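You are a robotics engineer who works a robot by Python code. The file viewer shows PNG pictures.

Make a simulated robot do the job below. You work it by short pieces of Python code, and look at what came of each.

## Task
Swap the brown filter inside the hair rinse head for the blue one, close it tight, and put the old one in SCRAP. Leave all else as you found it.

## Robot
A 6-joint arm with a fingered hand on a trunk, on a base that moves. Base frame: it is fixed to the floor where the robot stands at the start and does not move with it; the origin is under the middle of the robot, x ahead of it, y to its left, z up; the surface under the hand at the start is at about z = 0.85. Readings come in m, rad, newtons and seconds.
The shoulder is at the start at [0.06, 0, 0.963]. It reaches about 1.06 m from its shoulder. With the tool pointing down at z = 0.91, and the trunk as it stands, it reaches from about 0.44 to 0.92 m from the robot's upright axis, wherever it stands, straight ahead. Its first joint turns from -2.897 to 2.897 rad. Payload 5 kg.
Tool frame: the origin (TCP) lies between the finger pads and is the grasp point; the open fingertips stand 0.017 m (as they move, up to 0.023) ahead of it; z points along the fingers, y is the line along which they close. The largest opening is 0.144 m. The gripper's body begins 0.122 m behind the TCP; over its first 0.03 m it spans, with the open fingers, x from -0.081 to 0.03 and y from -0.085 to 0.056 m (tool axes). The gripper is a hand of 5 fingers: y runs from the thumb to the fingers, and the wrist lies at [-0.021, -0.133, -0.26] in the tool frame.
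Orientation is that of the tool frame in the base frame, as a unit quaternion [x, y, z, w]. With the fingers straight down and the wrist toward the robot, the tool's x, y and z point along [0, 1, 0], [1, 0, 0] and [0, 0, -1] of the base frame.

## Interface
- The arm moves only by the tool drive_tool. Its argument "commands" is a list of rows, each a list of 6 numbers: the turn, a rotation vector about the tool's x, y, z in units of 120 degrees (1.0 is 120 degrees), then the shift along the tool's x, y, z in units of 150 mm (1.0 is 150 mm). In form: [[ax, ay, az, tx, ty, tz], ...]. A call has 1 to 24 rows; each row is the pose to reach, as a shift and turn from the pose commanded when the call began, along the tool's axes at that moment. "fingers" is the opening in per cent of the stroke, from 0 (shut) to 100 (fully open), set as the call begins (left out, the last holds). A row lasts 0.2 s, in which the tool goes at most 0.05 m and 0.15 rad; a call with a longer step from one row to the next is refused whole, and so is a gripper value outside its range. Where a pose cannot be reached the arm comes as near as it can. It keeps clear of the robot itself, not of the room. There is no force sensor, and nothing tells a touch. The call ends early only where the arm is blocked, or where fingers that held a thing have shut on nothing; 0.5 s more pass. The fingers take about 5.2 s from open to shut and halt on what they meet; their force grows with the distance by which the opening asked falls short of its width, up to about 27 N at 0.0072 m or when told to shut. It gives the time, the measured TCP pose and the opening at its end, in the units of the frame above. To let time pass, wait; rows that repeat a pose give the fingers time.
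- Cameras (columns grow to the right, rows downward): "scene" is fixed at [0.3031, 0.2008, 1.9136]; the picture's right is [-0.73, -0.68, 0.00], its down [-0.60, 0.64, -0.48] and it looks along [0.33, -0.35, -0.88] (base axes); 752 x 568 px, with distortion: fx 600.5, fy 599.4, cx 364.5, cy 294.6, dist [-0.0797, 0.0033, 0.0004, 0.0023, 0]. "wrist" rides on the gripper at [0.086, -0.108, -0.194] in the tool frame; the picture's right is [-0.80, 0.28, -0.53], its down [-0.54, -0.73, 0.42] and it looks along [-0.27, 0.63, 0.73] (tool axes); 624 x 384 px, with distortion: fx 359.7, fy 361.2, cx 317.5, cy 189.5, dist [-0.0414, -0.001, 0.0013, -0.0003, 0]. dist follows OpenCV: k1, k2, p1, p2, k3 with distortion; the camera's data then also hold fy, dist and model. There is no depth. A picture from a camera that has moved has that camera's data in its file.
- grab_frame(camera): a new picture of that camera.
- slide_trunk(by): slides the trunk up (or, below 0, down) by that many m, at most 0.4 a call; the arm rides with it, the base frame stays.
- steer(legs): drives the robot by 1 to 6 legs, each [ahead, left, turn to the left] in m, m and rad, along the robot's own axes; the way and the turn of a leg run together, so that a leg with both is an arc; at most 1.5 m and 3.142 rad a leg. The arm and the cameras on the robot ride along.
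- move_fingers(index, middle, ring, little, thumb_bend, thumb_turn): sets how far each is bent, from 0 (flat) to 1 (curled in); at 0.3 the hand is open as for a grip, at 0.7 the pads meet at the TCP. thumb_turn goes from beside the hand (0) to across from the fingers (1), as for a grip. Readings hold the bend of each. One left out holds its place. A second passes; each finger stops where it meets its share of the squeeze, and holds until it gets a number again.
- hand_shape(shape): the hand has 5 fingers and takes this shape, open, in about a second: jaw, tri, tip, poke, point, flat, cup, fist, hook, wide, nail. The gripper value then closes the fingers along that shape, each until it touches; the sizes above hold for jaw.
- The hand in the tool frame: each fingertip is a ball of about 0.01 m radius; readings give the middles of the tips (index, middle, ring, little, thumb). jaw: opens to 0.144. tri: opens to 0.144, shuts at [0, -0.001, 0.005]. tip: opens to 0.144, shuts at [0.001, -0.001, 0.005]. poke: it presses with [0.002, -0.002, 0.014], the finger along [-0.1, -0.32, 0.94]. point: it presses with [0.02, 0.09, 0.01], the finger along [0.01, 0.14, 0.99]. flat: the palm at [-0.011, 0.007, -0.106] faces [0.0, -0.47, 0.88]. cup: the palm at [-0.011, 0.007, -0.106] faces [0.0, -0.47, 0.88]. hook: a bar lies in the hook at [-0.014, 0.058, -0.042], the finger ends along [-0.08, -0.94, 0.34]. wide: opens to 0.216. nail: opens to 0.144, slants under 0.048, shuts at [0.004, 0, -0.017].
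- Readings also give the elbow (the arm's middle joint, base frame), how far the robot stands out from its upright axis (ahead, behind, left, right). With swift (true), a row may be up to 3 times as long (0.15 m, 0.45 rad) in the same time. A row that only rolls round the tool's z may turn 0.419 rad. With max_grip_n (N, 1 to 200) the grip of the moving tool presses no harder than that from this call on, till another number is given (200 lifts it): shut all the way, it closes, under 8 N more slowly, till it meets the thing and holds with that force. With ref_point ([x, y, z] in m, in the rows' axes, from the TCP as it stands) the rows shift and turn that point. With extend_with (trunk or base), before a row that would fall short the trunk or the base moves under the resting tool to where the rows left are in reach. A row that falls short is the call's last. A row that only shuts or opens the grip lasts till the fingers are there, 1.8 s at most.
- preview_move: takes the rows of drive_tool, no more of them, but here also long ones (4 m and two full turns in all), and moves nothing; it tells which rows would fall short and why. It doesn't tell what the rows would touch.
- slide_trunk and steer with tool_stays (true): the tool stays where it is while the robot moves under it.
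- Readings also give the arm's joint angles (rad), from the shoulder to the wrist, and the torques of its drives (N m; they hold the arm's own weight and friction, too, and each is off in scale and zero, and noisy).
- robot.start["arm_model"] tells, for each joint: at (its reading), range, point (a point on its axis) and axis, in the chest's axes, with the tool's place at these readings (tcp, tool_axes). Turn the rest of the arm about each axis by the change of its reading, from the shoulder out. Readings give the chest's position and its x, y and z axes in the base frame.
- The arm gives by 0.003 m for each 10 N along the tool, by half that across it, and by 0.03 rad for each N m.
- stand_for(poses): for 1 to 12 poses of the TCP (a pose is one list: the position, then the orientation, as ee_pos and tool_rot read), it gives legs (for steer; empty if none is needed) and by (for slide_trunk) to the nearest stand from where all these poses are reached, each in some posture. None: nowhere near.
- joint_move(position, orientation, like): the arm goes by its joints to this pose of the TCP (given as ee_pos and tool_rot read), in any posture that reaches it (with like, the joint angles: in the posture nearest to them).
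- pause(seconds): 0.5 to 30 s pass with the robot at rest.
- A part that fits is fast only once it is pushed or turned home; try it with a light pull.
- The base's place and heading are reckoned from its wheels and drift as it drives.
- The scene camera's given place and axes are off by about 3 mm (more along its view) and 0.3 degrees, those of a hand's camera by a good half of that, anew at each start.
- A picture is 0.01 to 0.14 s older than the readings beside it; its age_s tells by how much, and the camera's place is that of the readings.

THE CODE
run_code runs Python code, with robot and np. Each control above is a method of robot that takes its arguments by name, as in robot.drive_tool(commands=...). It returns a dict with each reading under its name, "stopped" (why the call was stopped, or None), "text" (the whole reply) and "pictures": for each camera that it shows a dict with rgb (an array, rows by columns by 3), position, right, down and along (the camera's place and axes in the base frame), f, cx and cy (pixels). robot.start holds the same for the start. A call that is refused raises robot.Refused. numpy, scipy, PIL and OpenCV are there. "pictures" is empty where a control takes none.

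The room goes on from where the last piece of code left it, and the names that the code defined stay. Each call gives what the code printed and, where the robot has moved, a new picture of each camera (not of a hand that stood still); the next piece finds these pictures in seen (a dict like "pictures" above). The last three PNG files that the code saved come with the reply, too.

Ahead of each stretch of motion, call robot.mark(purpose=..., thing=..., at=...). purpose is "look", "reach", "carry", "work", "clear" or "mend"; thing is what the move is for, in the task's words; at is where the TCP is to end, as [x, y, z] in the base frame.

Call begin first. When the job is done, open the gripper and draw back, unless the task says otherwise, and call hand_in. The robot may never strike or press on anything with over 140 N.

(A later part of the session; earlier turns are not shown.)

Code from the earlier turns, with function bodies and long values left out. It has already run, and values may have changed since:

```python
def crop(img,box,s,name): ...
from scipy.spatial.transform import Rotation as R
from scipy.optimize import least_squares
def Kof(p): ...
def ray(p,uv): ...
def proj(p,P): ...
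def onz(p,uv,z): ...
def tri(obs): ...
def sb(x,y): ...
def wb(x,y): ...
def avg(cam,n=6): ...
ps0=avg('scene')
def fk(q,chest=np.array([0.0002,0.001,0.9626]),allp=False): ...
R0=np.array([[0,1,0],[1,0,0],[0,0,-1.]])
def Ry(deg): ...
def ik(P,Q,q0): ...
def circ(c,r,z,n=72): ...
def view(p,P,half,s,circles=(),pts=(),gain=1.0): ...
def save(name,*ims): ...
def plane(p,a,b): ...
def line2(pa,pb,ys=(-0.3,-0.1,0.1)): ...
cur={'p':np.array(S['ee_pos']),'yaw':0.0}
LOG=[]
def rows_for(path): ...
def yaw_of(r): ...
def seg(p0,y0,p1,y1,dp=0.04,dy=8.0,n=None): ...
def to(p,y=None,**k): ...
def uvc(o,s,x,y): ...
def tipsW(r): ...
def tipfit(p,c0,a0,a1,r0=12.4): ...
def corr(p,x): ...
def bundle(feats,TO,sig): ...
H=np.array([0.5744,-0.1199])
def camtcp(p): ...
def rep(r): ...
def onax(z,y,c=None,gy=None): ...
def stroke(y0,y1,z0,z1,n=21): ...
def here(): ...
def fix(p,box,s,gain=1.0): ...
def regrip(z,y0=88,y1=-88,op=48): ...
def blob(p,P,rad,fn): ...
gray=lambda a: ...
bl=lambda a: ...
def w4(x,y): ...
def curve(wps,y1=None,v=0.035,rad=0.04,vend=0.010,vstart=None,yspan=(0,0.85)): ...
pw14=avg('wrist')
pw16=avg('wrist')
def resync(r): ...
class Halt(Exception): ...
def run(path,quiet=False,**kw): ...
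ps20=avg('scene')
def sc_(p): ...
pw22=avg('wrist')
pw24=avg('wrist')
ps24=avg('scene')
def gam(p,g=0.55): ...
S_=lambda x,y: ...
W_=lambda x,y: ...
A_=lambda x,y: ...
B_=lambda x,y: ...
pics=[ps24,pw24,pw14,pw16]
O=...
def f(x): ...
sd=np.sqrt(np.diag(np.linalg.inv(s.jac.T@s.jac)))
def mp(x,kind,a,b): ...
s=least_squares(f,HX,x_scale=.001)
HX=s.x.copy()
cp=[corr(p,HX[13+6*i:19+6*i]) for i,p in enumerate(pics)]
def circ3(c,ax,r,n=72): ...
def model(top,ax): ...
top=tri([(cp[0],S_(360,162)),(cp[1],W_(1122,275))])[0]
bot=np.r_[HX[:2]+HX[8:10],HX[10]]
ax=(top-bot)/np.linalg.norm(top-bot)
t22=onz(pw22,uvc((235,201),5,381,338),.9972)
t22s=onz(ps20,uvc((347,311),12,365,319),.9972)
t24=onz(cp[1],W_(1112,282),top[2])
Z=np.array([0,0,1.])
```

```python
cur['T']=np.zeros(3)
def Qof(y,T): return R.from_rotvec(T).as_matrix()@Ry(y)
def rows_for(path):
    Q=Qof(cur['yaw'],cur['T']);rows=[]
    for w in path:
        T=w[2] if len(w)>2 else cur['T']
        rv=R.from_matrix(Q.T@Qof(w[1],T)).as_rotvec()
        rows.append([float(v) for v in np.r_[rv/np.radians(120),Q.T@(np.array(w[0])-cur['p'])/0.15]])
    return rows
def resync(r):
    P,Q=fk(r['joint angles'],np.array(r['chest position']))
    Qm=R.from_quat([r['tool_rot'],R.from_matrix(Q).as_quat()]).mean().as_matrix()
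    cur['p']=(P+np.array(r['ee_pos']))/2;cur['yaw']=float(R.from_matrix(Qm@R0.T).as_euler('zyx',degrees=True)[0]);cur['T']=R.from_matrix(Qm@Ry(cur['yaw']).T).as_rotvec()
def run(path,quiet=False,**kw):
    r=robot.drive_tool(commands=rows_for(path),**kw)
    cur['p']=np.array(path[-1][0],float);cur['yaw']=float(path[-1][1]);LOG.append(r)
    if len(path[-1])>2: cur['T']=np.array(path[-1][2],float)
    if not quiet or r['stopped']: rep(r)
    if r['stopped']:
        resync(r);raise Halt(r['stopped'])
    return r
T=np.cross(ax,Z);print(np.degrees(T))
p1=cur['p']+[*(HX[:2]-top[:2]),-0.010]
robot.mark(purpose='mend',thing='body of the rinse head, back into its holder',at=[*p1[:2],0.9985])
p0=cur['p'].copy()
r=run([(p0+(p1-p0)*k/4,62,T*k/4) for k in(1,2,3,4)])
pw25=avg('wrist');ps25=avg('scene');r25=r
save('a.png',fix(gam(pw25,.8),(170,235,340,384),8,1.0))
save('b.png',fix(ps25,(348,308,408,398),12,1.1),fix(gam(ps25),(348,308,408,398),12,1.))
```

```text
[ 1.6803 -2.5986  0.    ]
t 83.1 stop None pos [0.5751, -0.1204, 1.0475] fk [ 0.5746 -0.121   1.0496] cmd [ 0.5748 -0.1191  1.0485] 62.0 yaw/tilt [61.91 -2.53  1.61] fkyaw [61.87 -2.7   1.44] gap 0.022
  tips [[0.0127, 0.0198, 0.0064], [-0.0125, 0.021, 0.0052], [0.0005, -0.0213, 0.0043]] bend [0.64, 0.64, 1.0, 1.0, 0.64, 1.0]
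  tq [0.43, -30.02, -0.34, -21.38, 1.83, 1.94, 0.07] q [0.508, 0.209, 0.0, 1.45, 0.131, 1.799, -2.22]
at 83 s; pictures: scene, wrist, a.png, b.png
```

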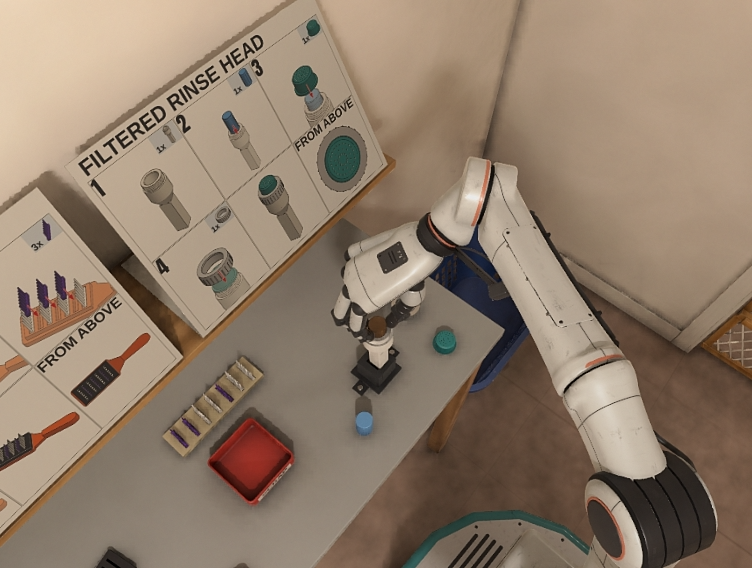

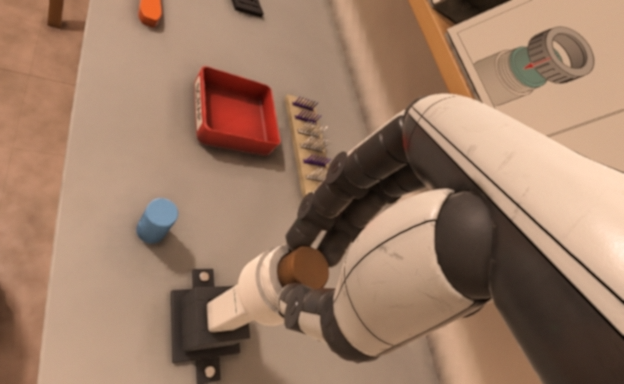

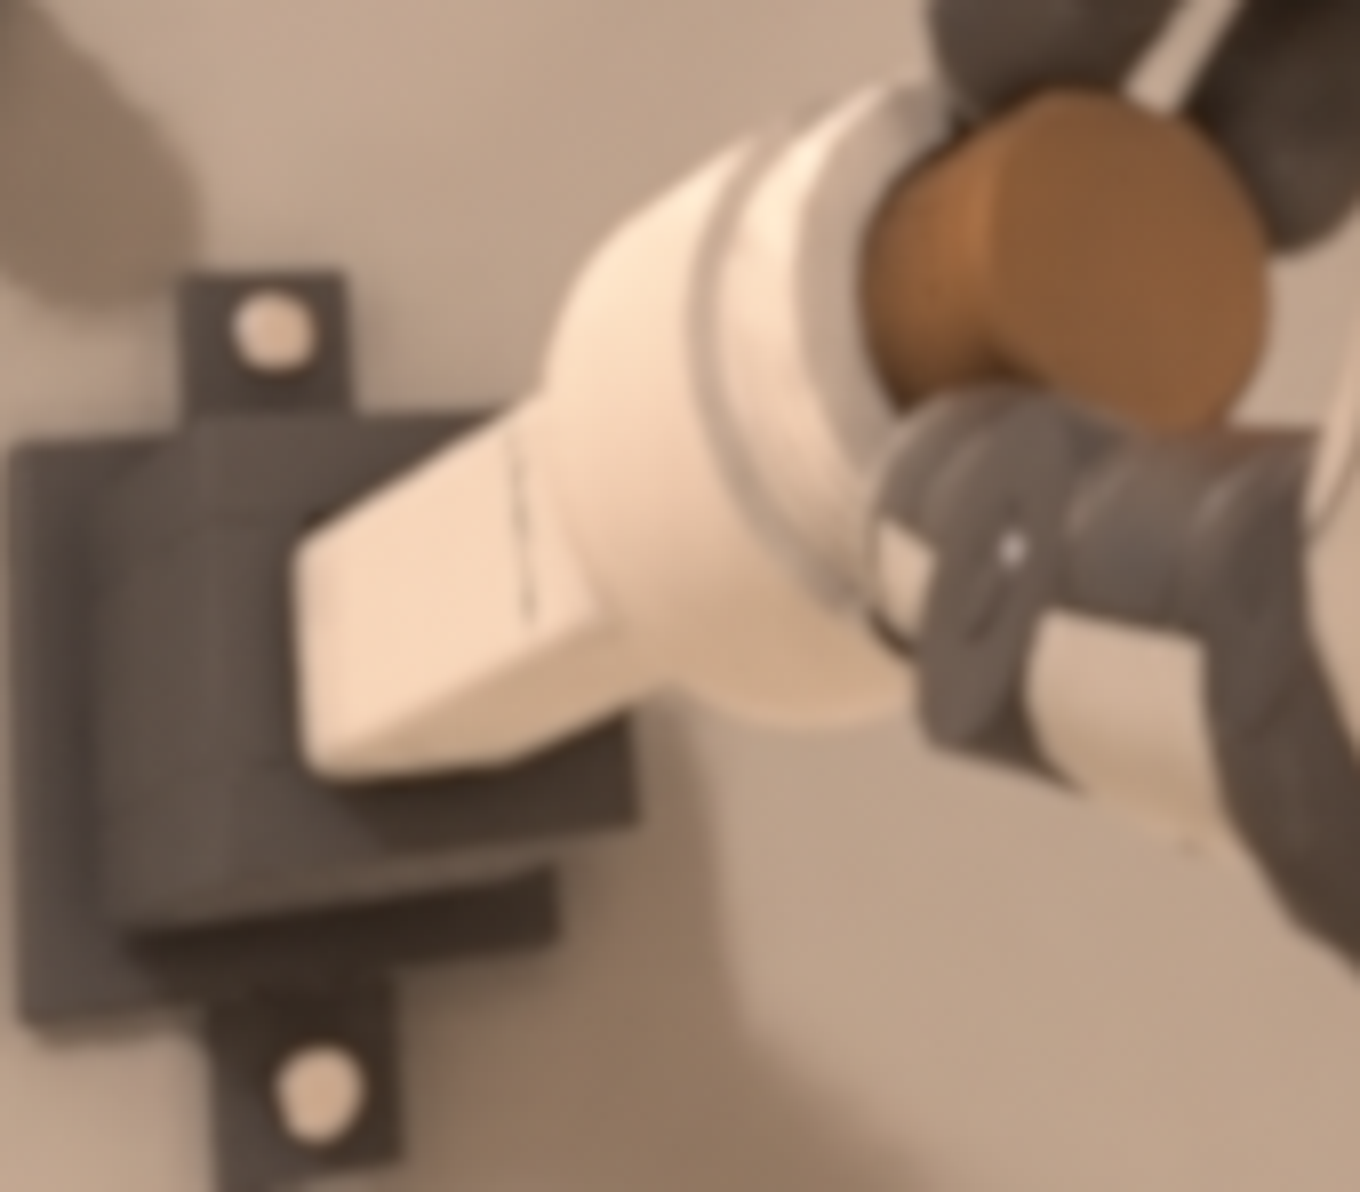

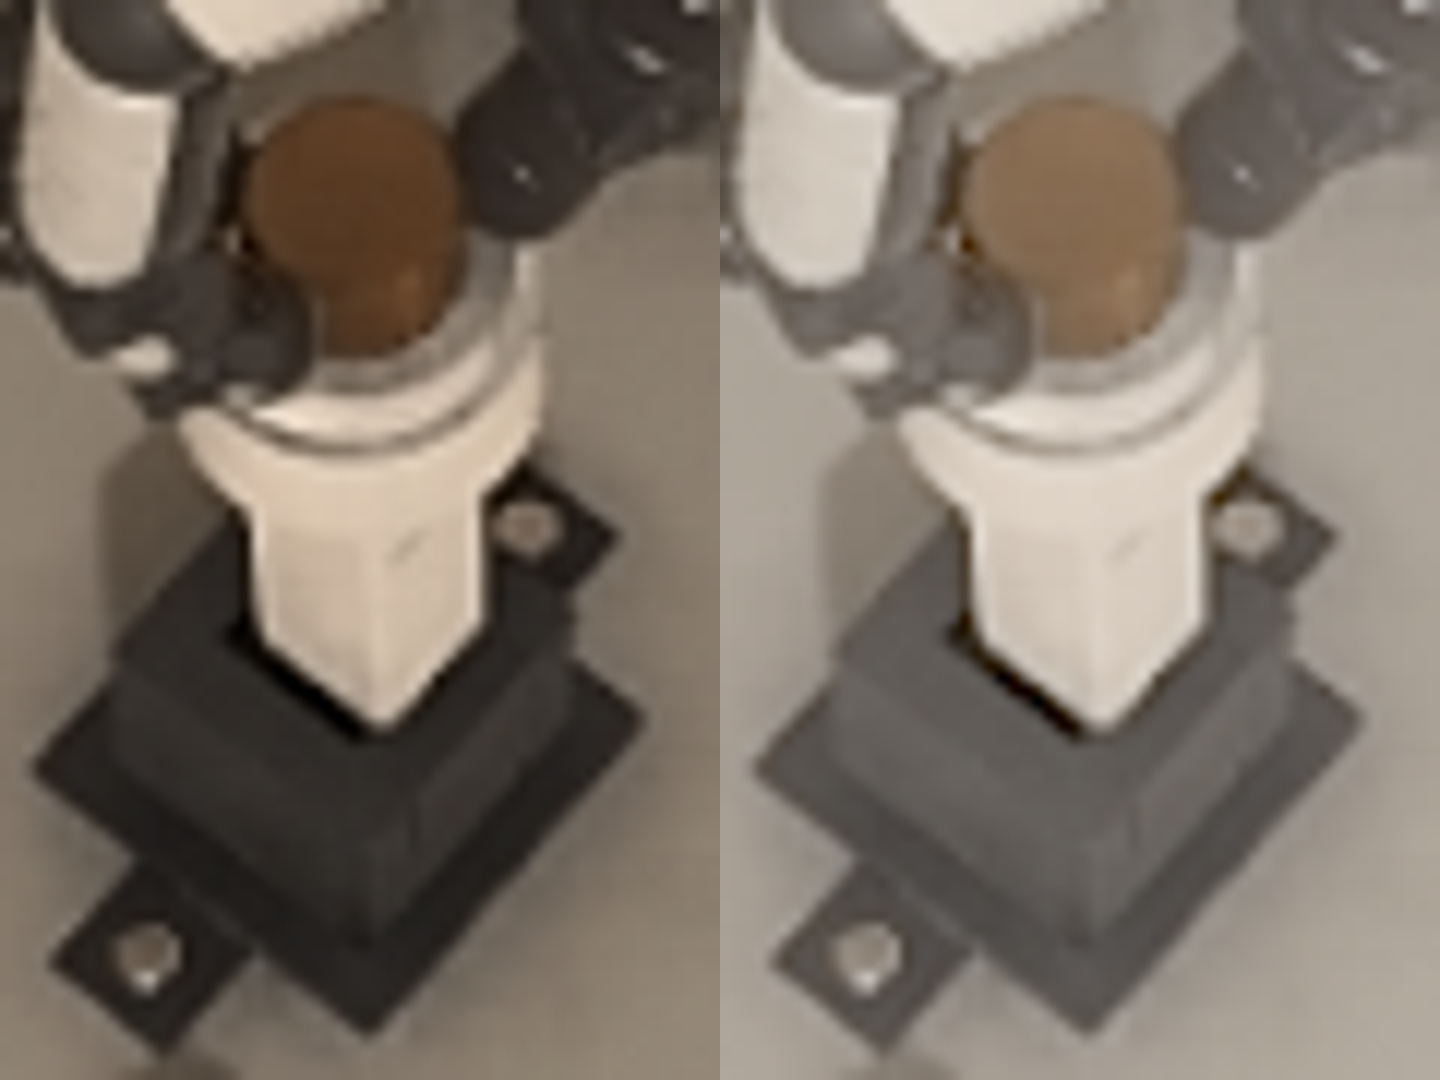

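```python
O0=list(O)
keep=[o for o in O0 if (o[0]==0 and o[1]!='k') or o[0]>1]
def refit(ps_,pw_,new):
    global O,pics
    pics=[ps_,pw_,pw14,pw16];O=keep+new
    s=least_squares(f,HX,x_scale=.001);print(s.x[:8],'dx dy zk dth k',s.x[8:13],s.cost)
    return s.x,[corr(p,s.x[13+6*i:19+6*i]) for i,p in enumerate(pics)]
X2,cp=refit(ps25,pw25,[(0,'k',1,1,S_(252,640)),(0,'k',-1,1,S_(383,738)),(0,'k',-1,-1,S_(492,612)),
(1,'pm',-1,1,W_(6,446)),(1,'pb',-1,-1,W_(20,1032)),(1,'pm',1,-1,W_(562,942)),(1,'t',1,-1,W_(641,824)),(1,'t',-1,-1,W_(238,918)),(1,'s',0,1,W_(274,332)),(1,'s',0,-1,W_(320,1092)),
(1,'k',-1,1,W_(291,552)),(1,'k',-1,-1,W_(307,785)),(1,'k',1,-1,W_(515,760))])
top2=tri([(cp[0],S_(352,195)),(cp[1],W_(1122,268))]);print(top2)
sq=lambda x,k:np.concatenate([np.linspace(mp(x,k,*a),mp(x,k,*b),12) for a,b in(((1,1),(-1,1)),((-1,1),(-1,-1)),((-1,-1),(1,-1)),((1,-1),(1,1)))])
cc=[sq(X2,k) for k in('k','h','t','pm')]
save('a.png',view(gam(cp[0]),[*H,.89],28,12,cc),view(gam(cp[1]),[*H,.89],48,8,cc))
save('b.png',fix(gam(ps0),(348,338,408,398),12,1.),fix(gam(ps25),(348,338,408,398),12,1.))
```

```text
[ 0.5753 -0.1208  0.0593  0.0343  0.0251  0.899   0.0132  0.047 ] dx dy zk dth k [-0.0031 -0.0028  0.8996 -0.0023  0.0128] 39.47038018521143
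(array([ 0.5764, -0.1204,  1.0465]), [0.0006, 0.0006])
crop origin 348 334 scale 12
crop origin 170 267 scale 8
at 83 s; pictures: a.png, b.png
```

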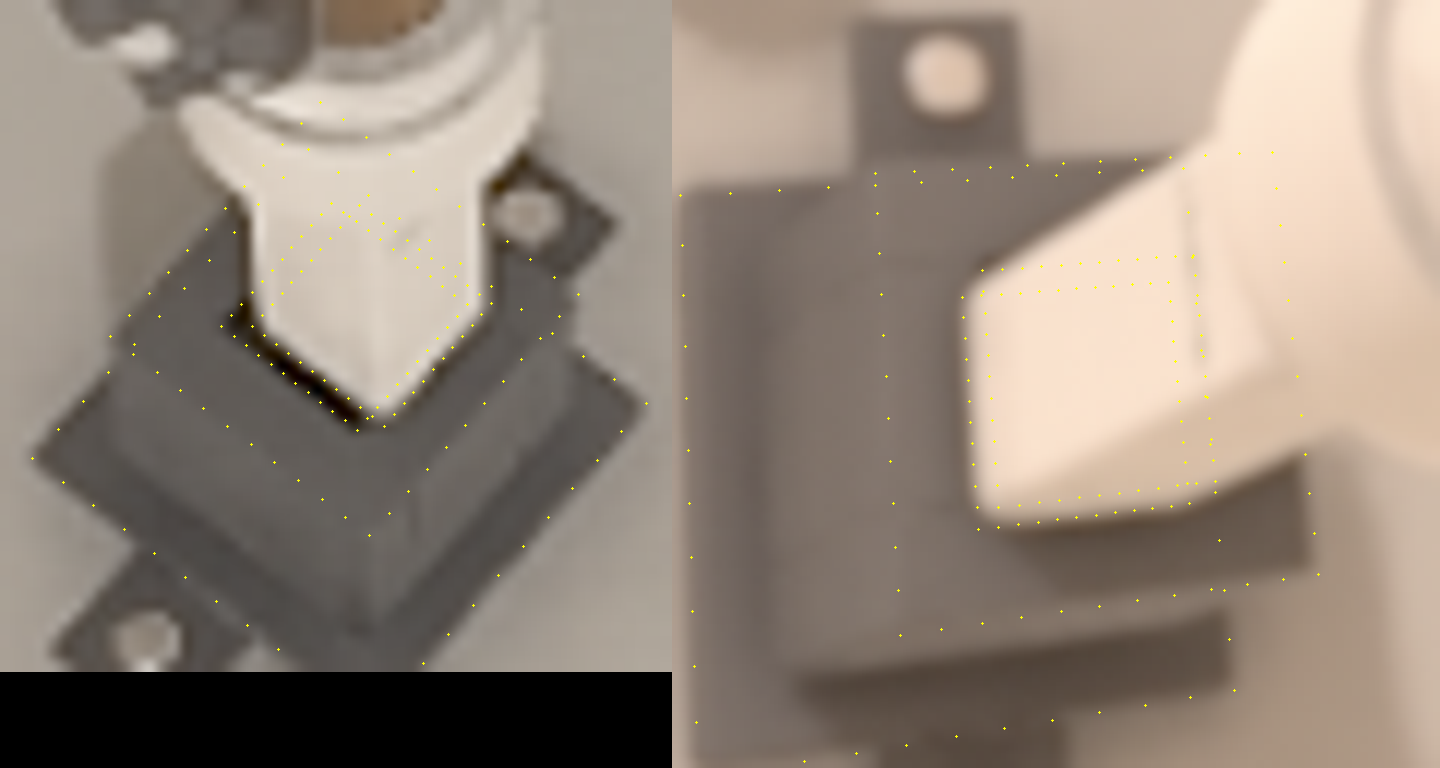

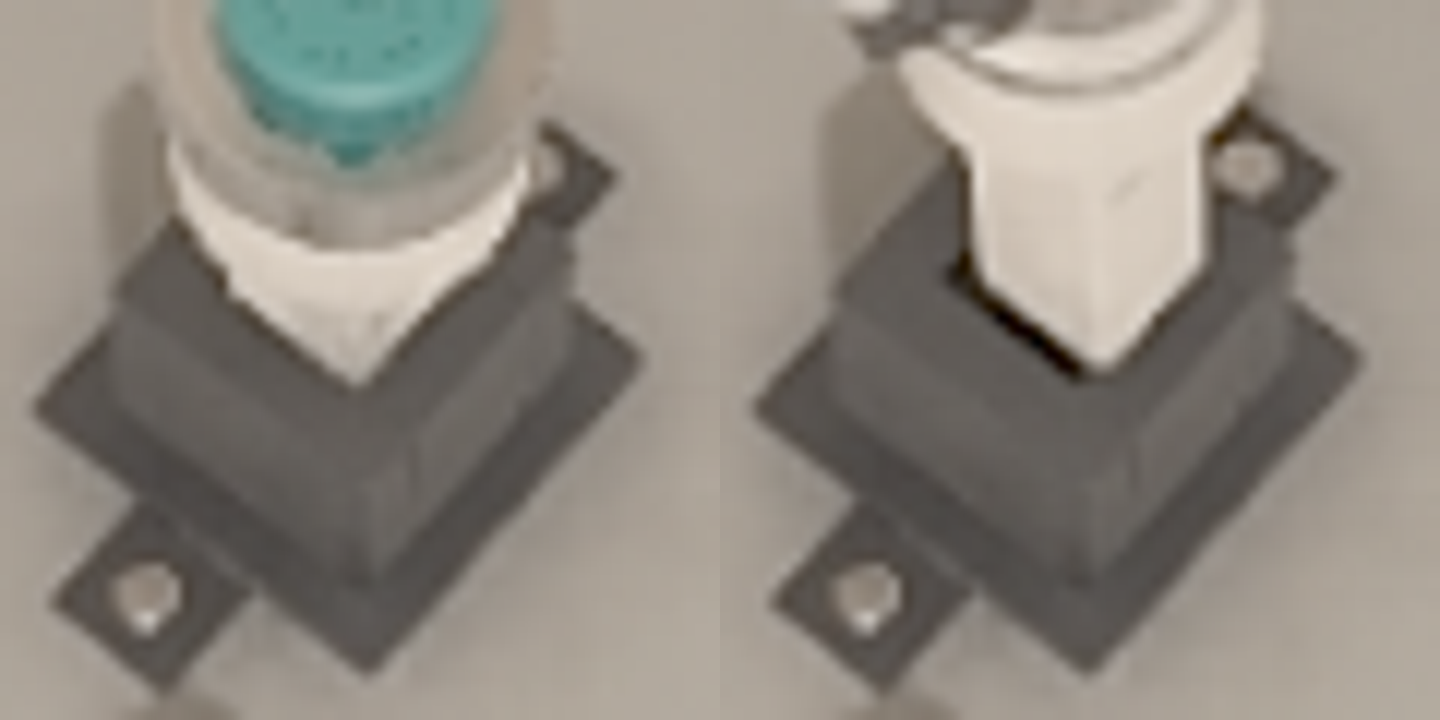

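```python
q=avg('wrist',3);print('change since last picture',np.abs(q['rgb']-pw25['rgb'])[290:340,200:250].mean())
r=run([(cur['p']+[.0035,.0028,0],62)])
pw26=avg('wrist');ps26=avg('scene');r26=r
save('a.png',fix(gam(pw26,.8),(170,235,340,384),8,1.0))
save('b.png',fix(ps26,(348,308,408,398),12,1.1),fix(gam(ps26),(348,308,408,398),12,1.))
```

```text
change since last picture 2.3040888888888884
t 83.9 stop None pos [0.5784, -0.1162, 1.048] fk [ 0.5785 -0.1167  1.0485] cmd [ 0.5783 -0.1163  1.0485] 62.0 yaw/tilt [61.9 -2.5  1.5] fkyaw [62.01 -2.61  1.46] gap 0.0237
  tips [[0.0127, 0.0198, 0.0064], [-0.0121, 0.022, 0.0043], [-0.0003, -0.0228, 0.004]] bend [0.64, 0.64, 1.0, 1.0, 0.63, 1.0]
  tq [-0.2, -31.53, -0.19, -20.86, 1.98, 1.81, 0.12] q [0.497, 0.215, 0.0, 1.445, 0.134, 1.792, -2.21]
at 84 s; pictures: scene, wrist, a.png, b.png
```

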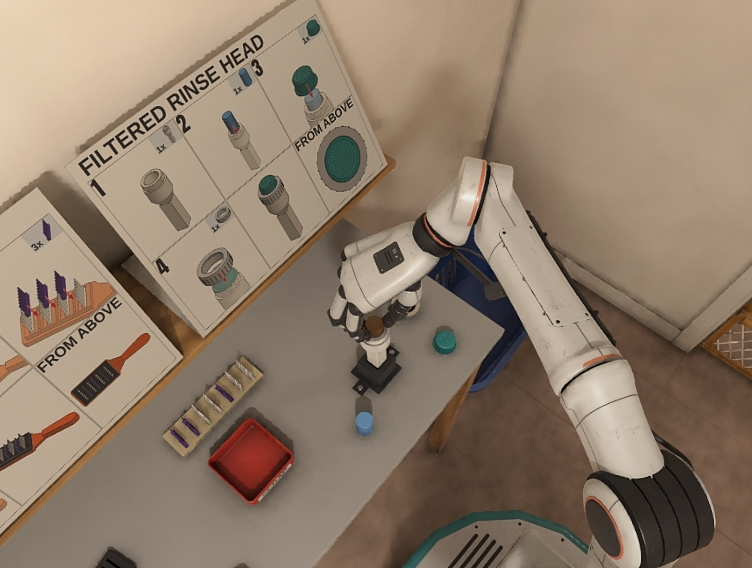

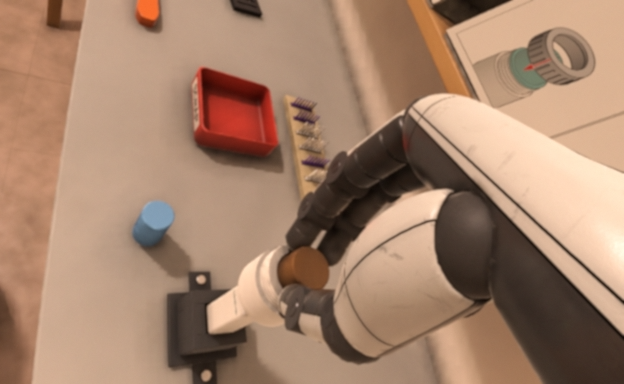

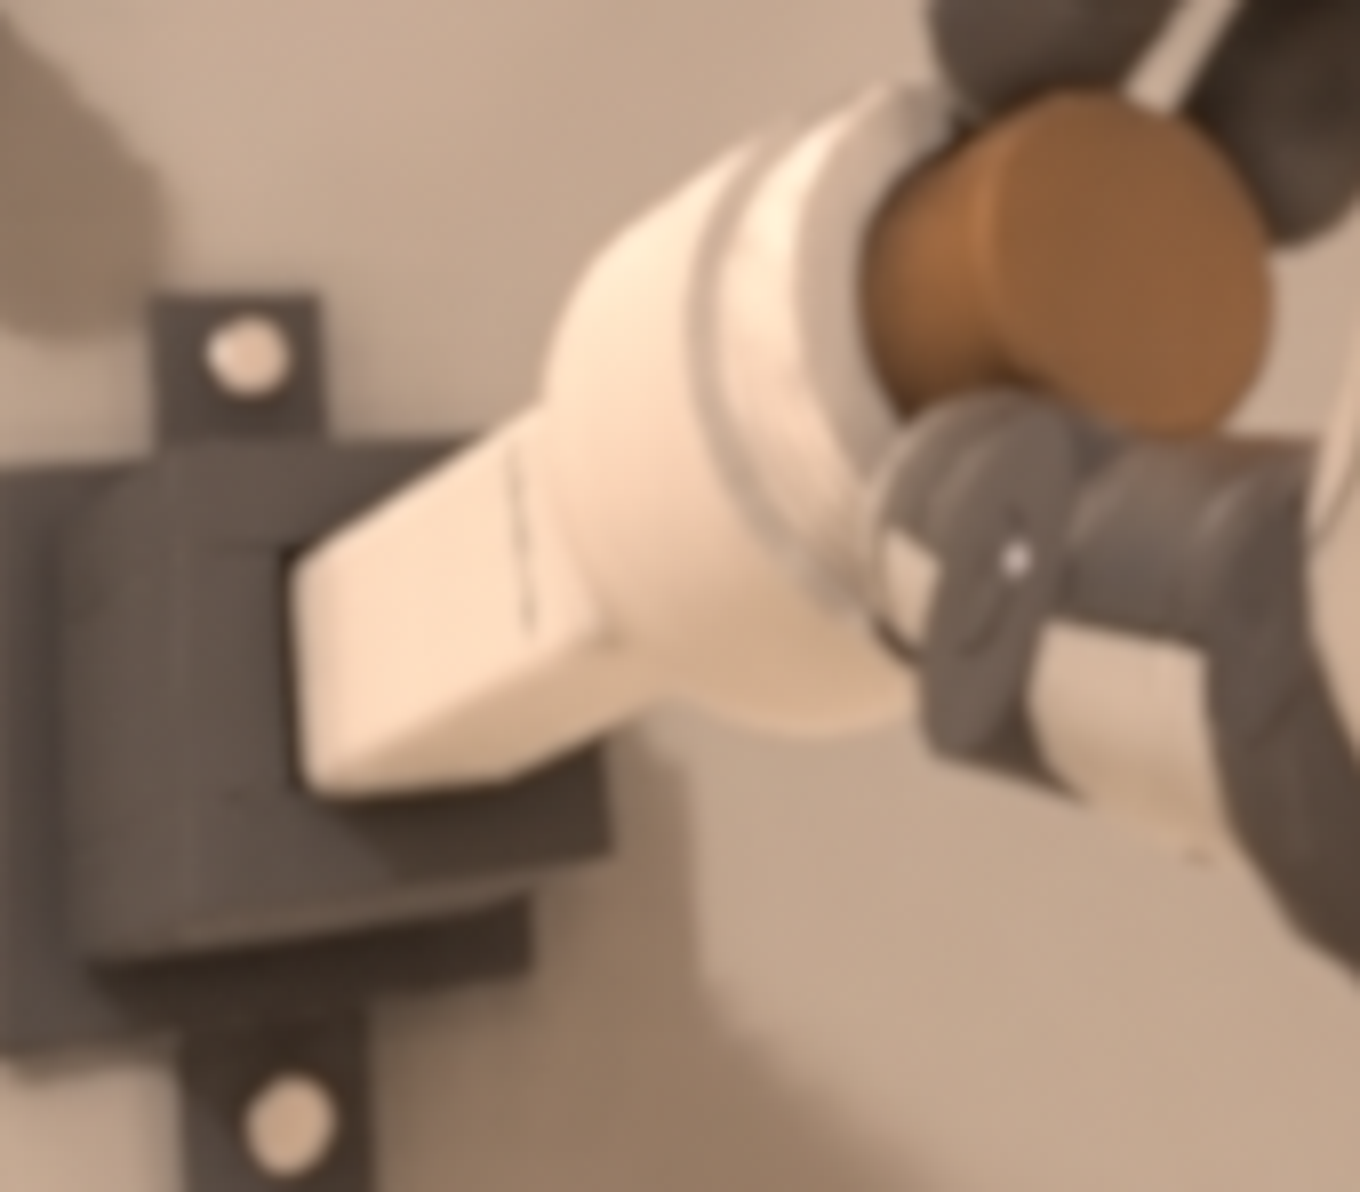

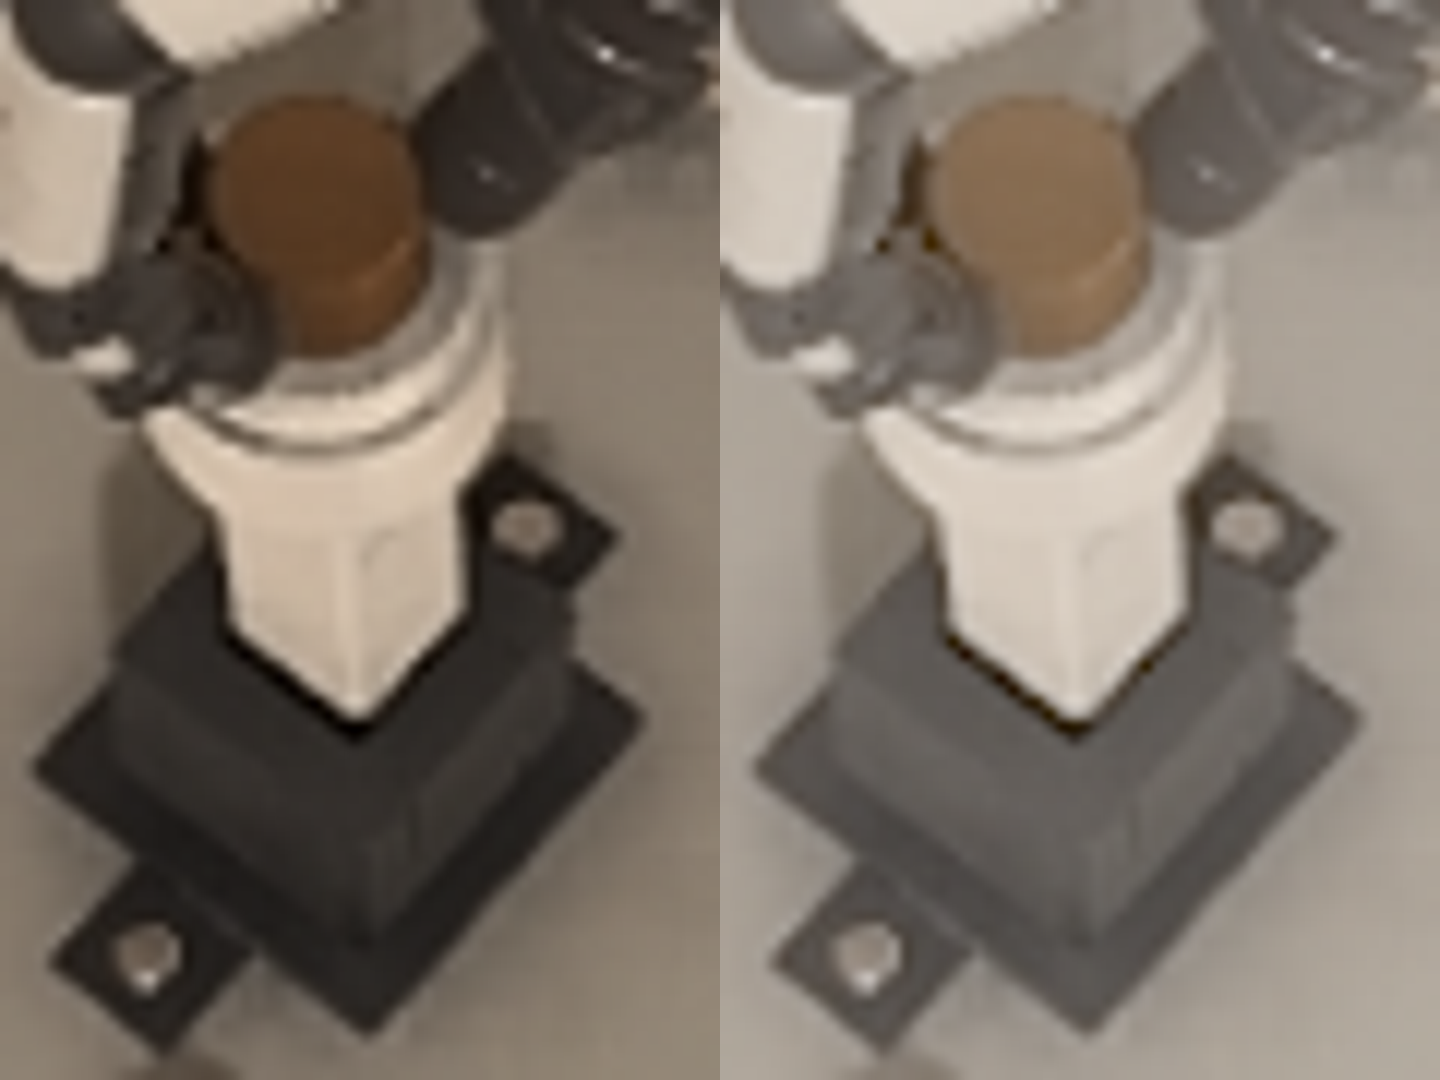

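```python
X3,cp=refit(ps26,pw26,[(0,'k',1,1,S_(224,622)),(0,'k',-1,1,S_(356,724)),(0,'k',-1,-1,S_(470,603)),
(1,'pm',1,-1,W_(535,973)),(1,'t',1,-1,W_(613,853)),(1,'t',-1,-1,W_(207,945)),(1,'s',0,1,W_(248,355)),(1,'s',0,-1,W_(290,1122)),
(1,'k',-1,1,W_(289,570)),(1,'k',-1,-1,W_(307,802)),(1,'k',1,-1,W_(512,779))])
top3=tri([(cp[0],S_(316,195)),(cp[1],W_(1124,270))]);print(top3)
cc=[sq(X3,k) for k in('k','h','t','pm')]
save('a.png',view(gam(cp[0]),[*H,.89],28,12,cc),view(gam(cp[1]),[*H,.89],48,8,cc))
save('b.png',view(gam(cp[1],.5),[*H,.9],32,20,gain=1.5))
```

```text
[ 0.5752 -0.1212  0.0596  0.0342  0.0251  0.899   0.0132  0.0469] dx dy zk dth k [ 0.0007 -0.0017  0.8998 -0.0213  0.0128] 35.265906013880276
(array([ 0.5799, -0.1175,  1.0467]), [0.0004, 0.0004])
crop origin 348 334 scale 12
crop origin 167 270 scale 8
crop origin 187 284 scale 20
at 84 s; pictures: a.png, b.png
```

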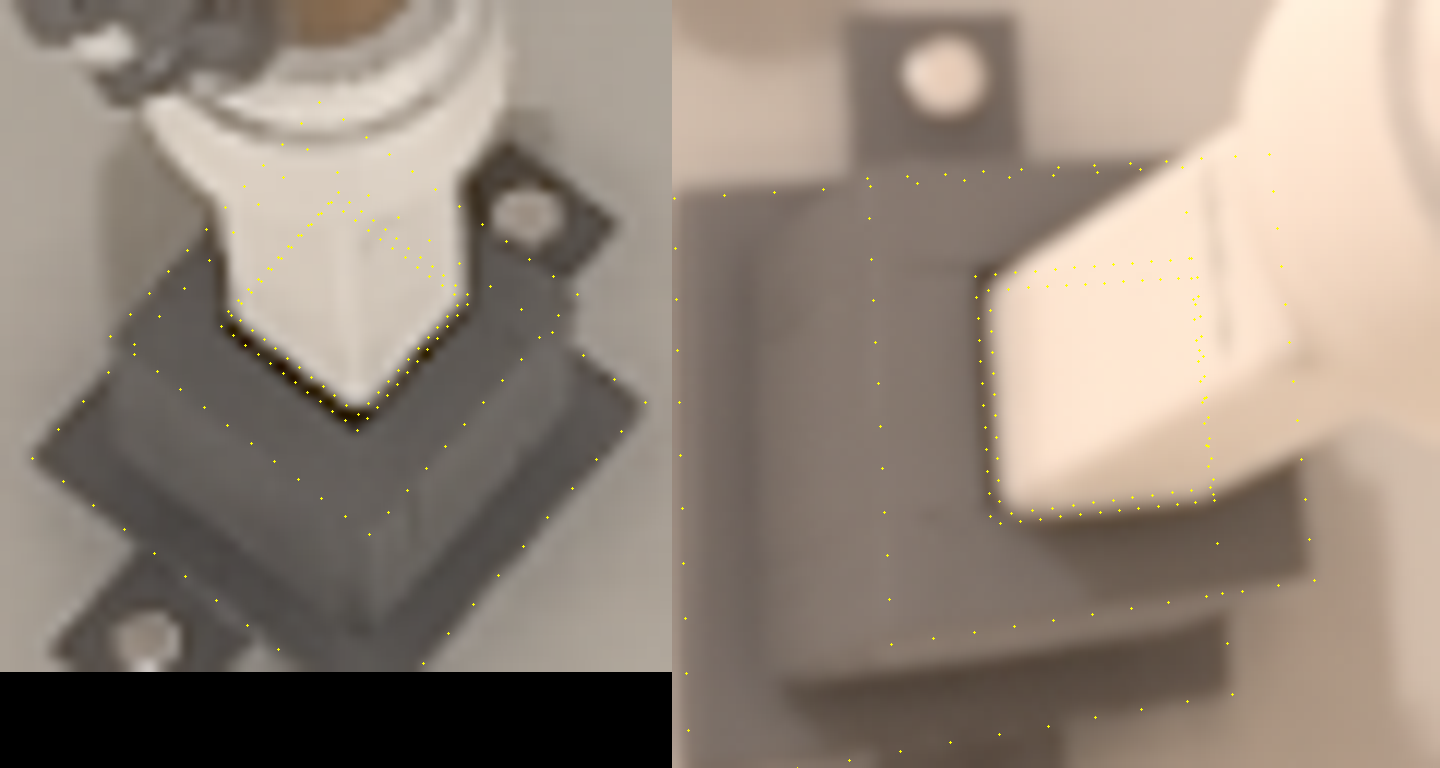

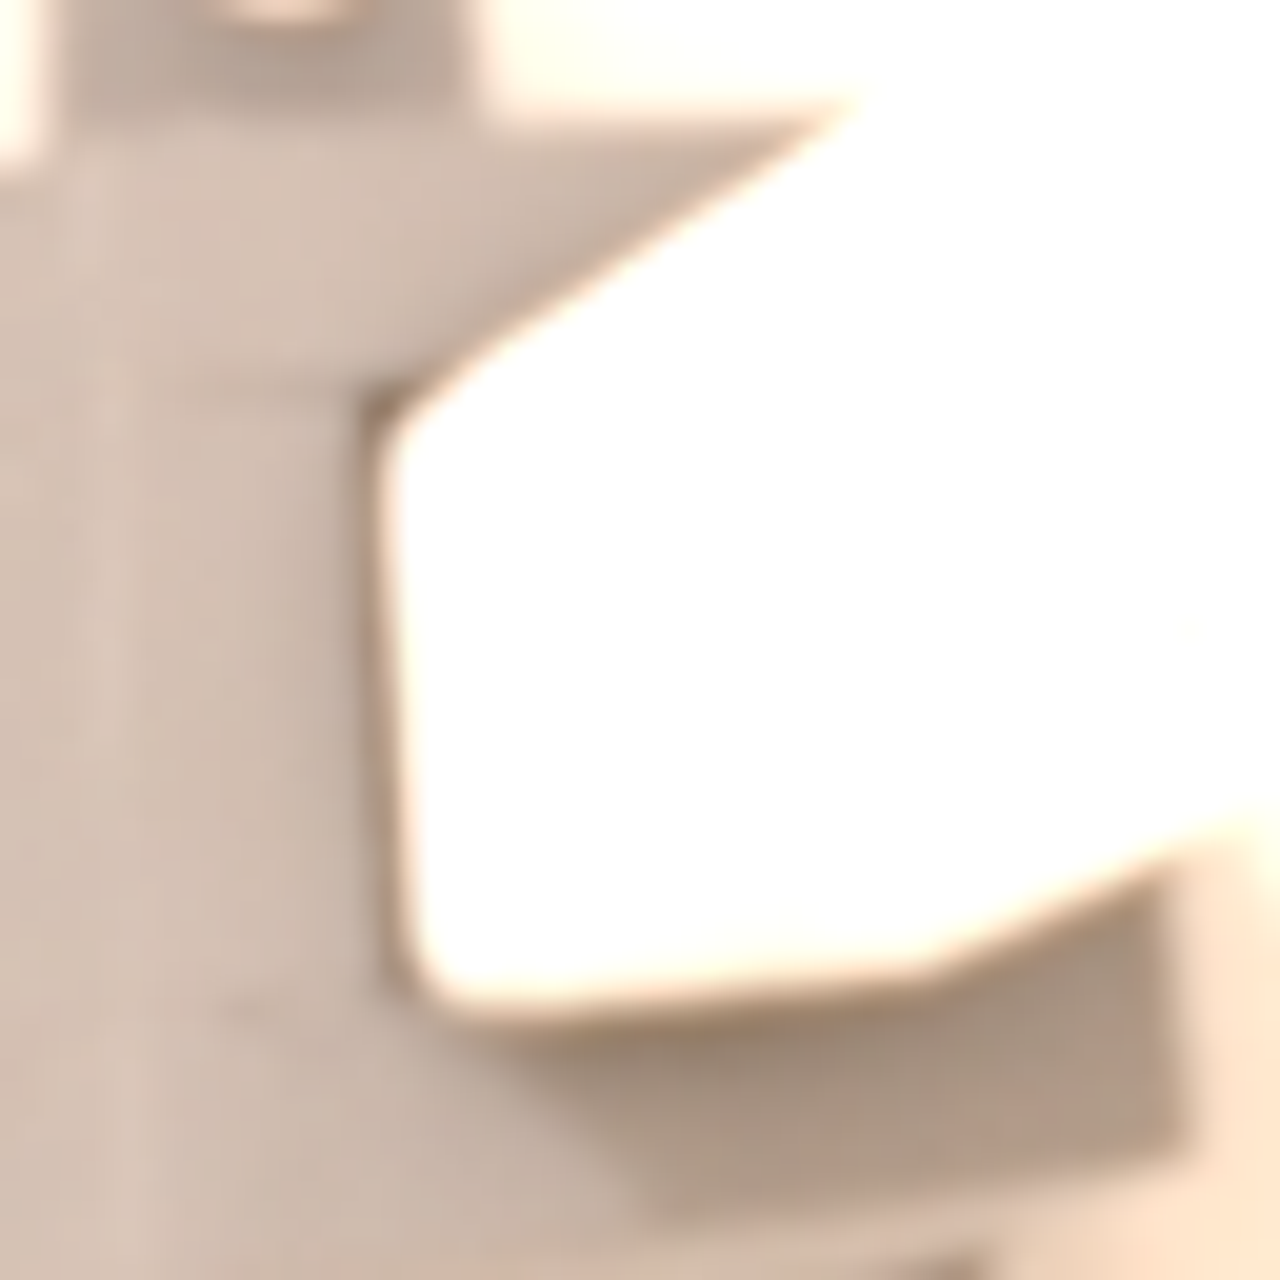

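```python
r=run([(cur['p']+[-.0005,.0012,.001],62)])
pw27=avg('wrist');ps27=avg('scene');r27=r
save('a.png',fix(gam(pw27,.8),(170,235,340,384),8,1.0))
save('b.png',fix(gam(ps27),(348,308,408,398),12,1.),fix(gam(pw27,.5),(192,288,252,348),14,1.3))
```

```text
t 84.5 stop None pos [0.5765, -0.1162, 1.0484] fk [ 0.5768 -0.1156  1.0501] cmd [ 0.5778 -0.1151  1.0495] 62.0 yaw/tilt [61.79 -2.61  1.47] fkyaw [62.02 -2.66  1.51] gap 0.0237
  tips [[0.0127, 0.0198, 0.0064], [-0.0121, 0.022, 0.0043], [-0.0003, -0.0228, 0.004]] bend [0.64, 0.64, 1.0, 1.0, 0.63, 1.0]
  tq [-0.15, -30.6, -0.35, -21.05, 1.91, 1.78, 0.08] q [0.497, 0.209, 0.0, 1.449, 0.134, 1.794, -2.21]
at 84 s; pictures: scene, wrist, a.png, b.png
```

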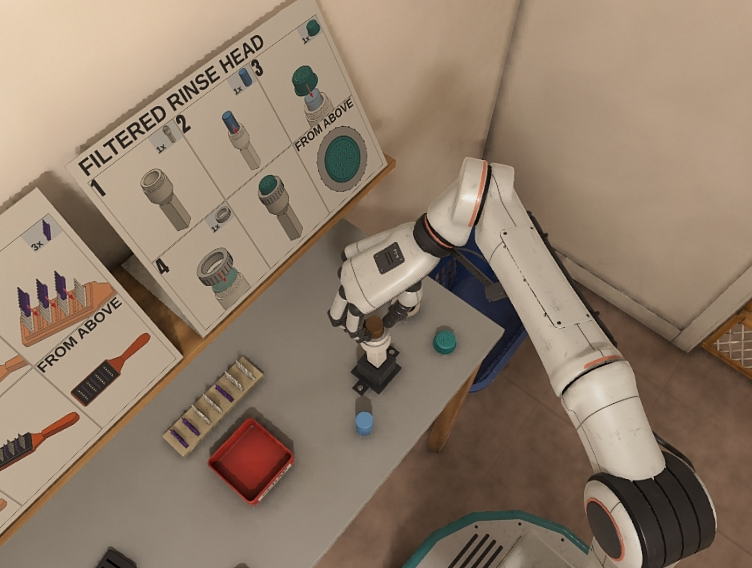

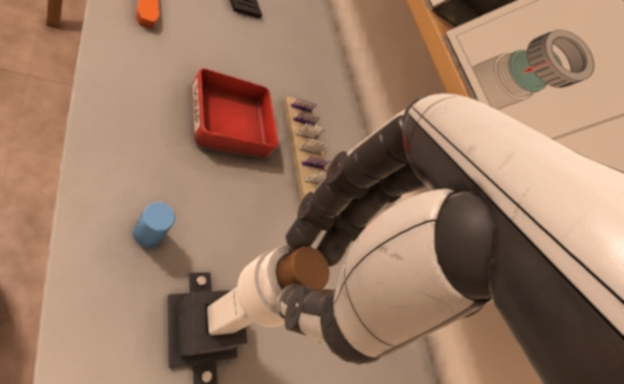

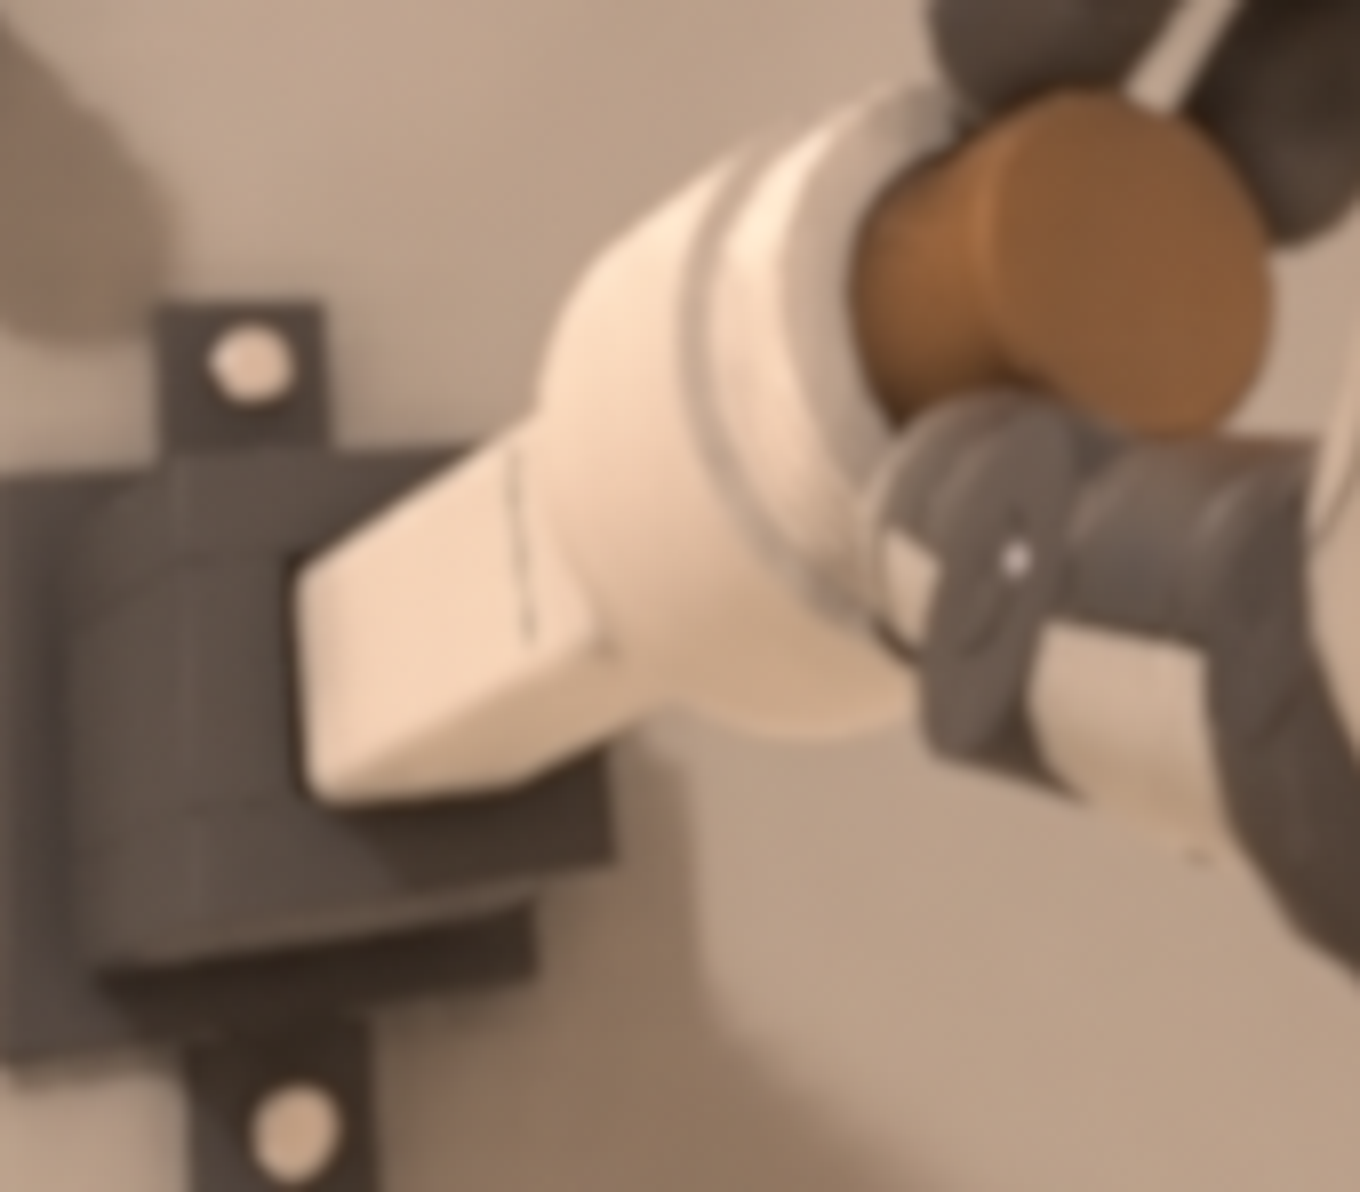

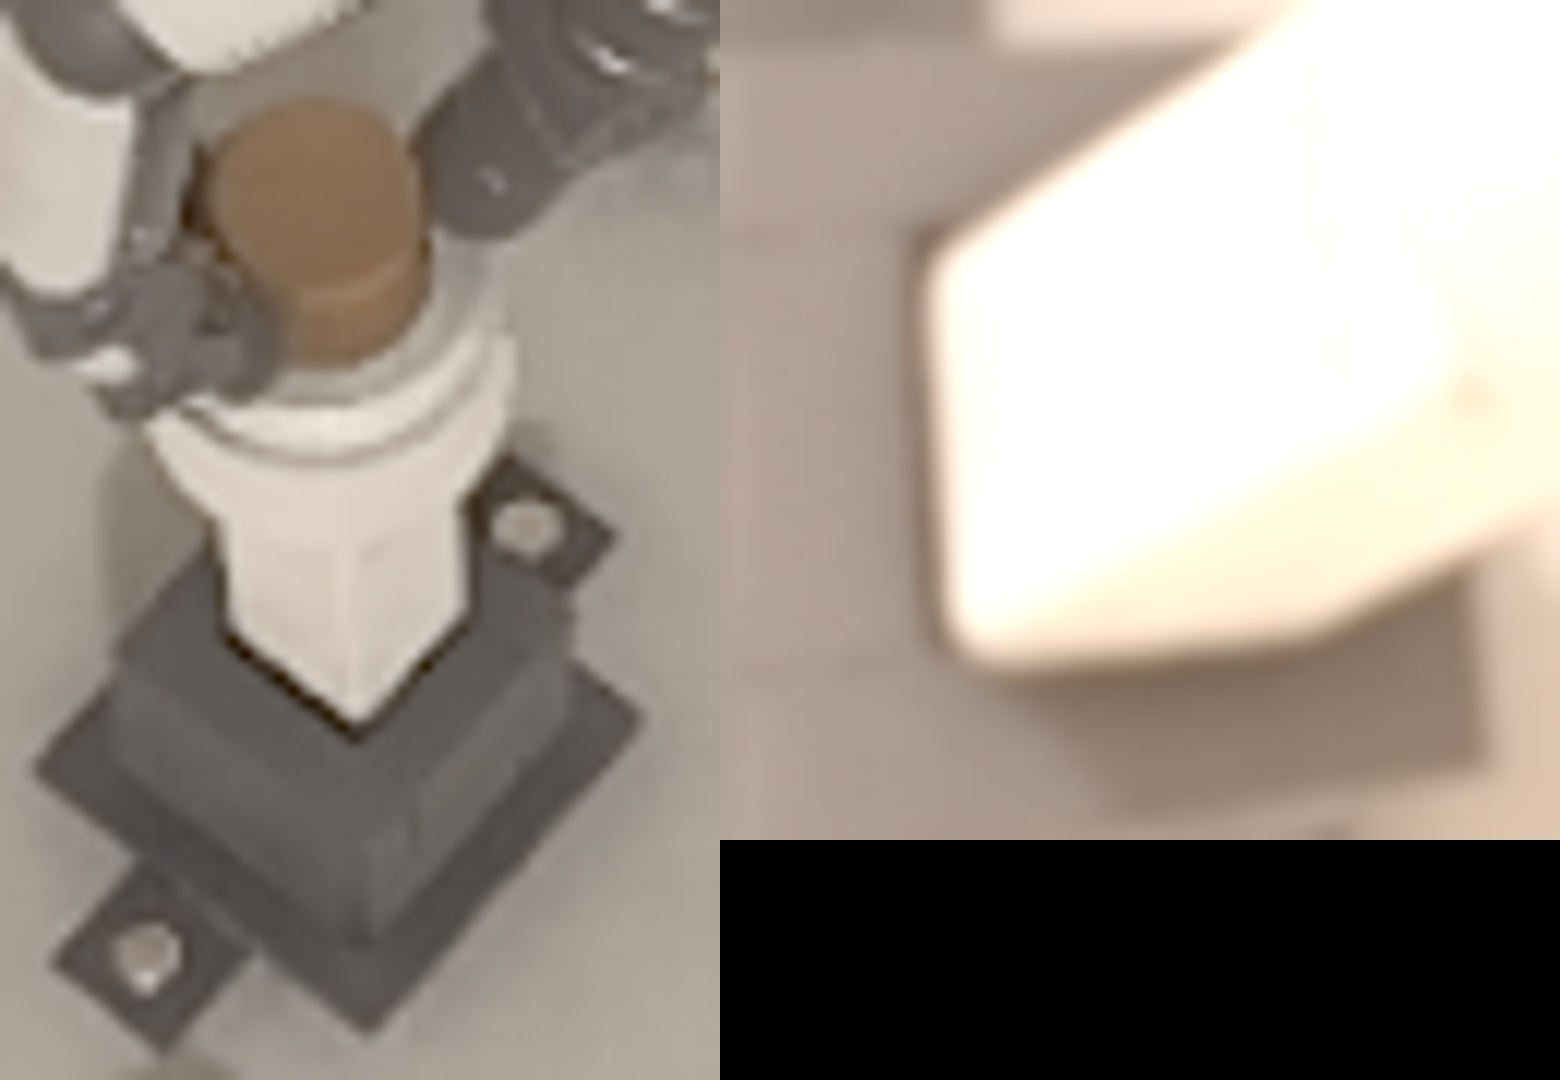

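```python
r=run([(cur['p'].copy(),62,cur['T']+[np.radians(1.7),0,0])])
pw28=avg('wrist');ps28=avg('scene');r28=r
save('a.png',fix(gam(pw28,.8),(170,235,340,384),8,1.0))
save('b.png',fix(gam(ps28),(348,308,408,398),12,1.),fix(gam(pw28,.5),(192,288,252,348),14,1.3))
```

```text
t 85.0 stop None pos [0.577, -0.1164, 1.0481] fk [ 0.5776 -0.1169  1.0499] cmd [ 0.5778 -0.1151  1.0495] 62.0 yaw/tilt [61.92 -2.5   3.39] fkyaw [61.84 -2.6   3.27] gap 0.0241
  tips [[0.0127, 0.0198, 0.0064], [-0.0121, 0.022, 0.0043], [0.0003, -0.0222, 0.0047]] bend [0.64, 0.64, 1.0, 1.0, 0.63, 1.0]
  tq [-0.09, -31.23, -0.45, -21.48, 1.98, 2.14, 0.01] q [0.511, 0.223, 0.0, 1.442, 0.15, 1.815, -2.224]
at 85 s; pictures: scene, wrist, a.png, b.png
```

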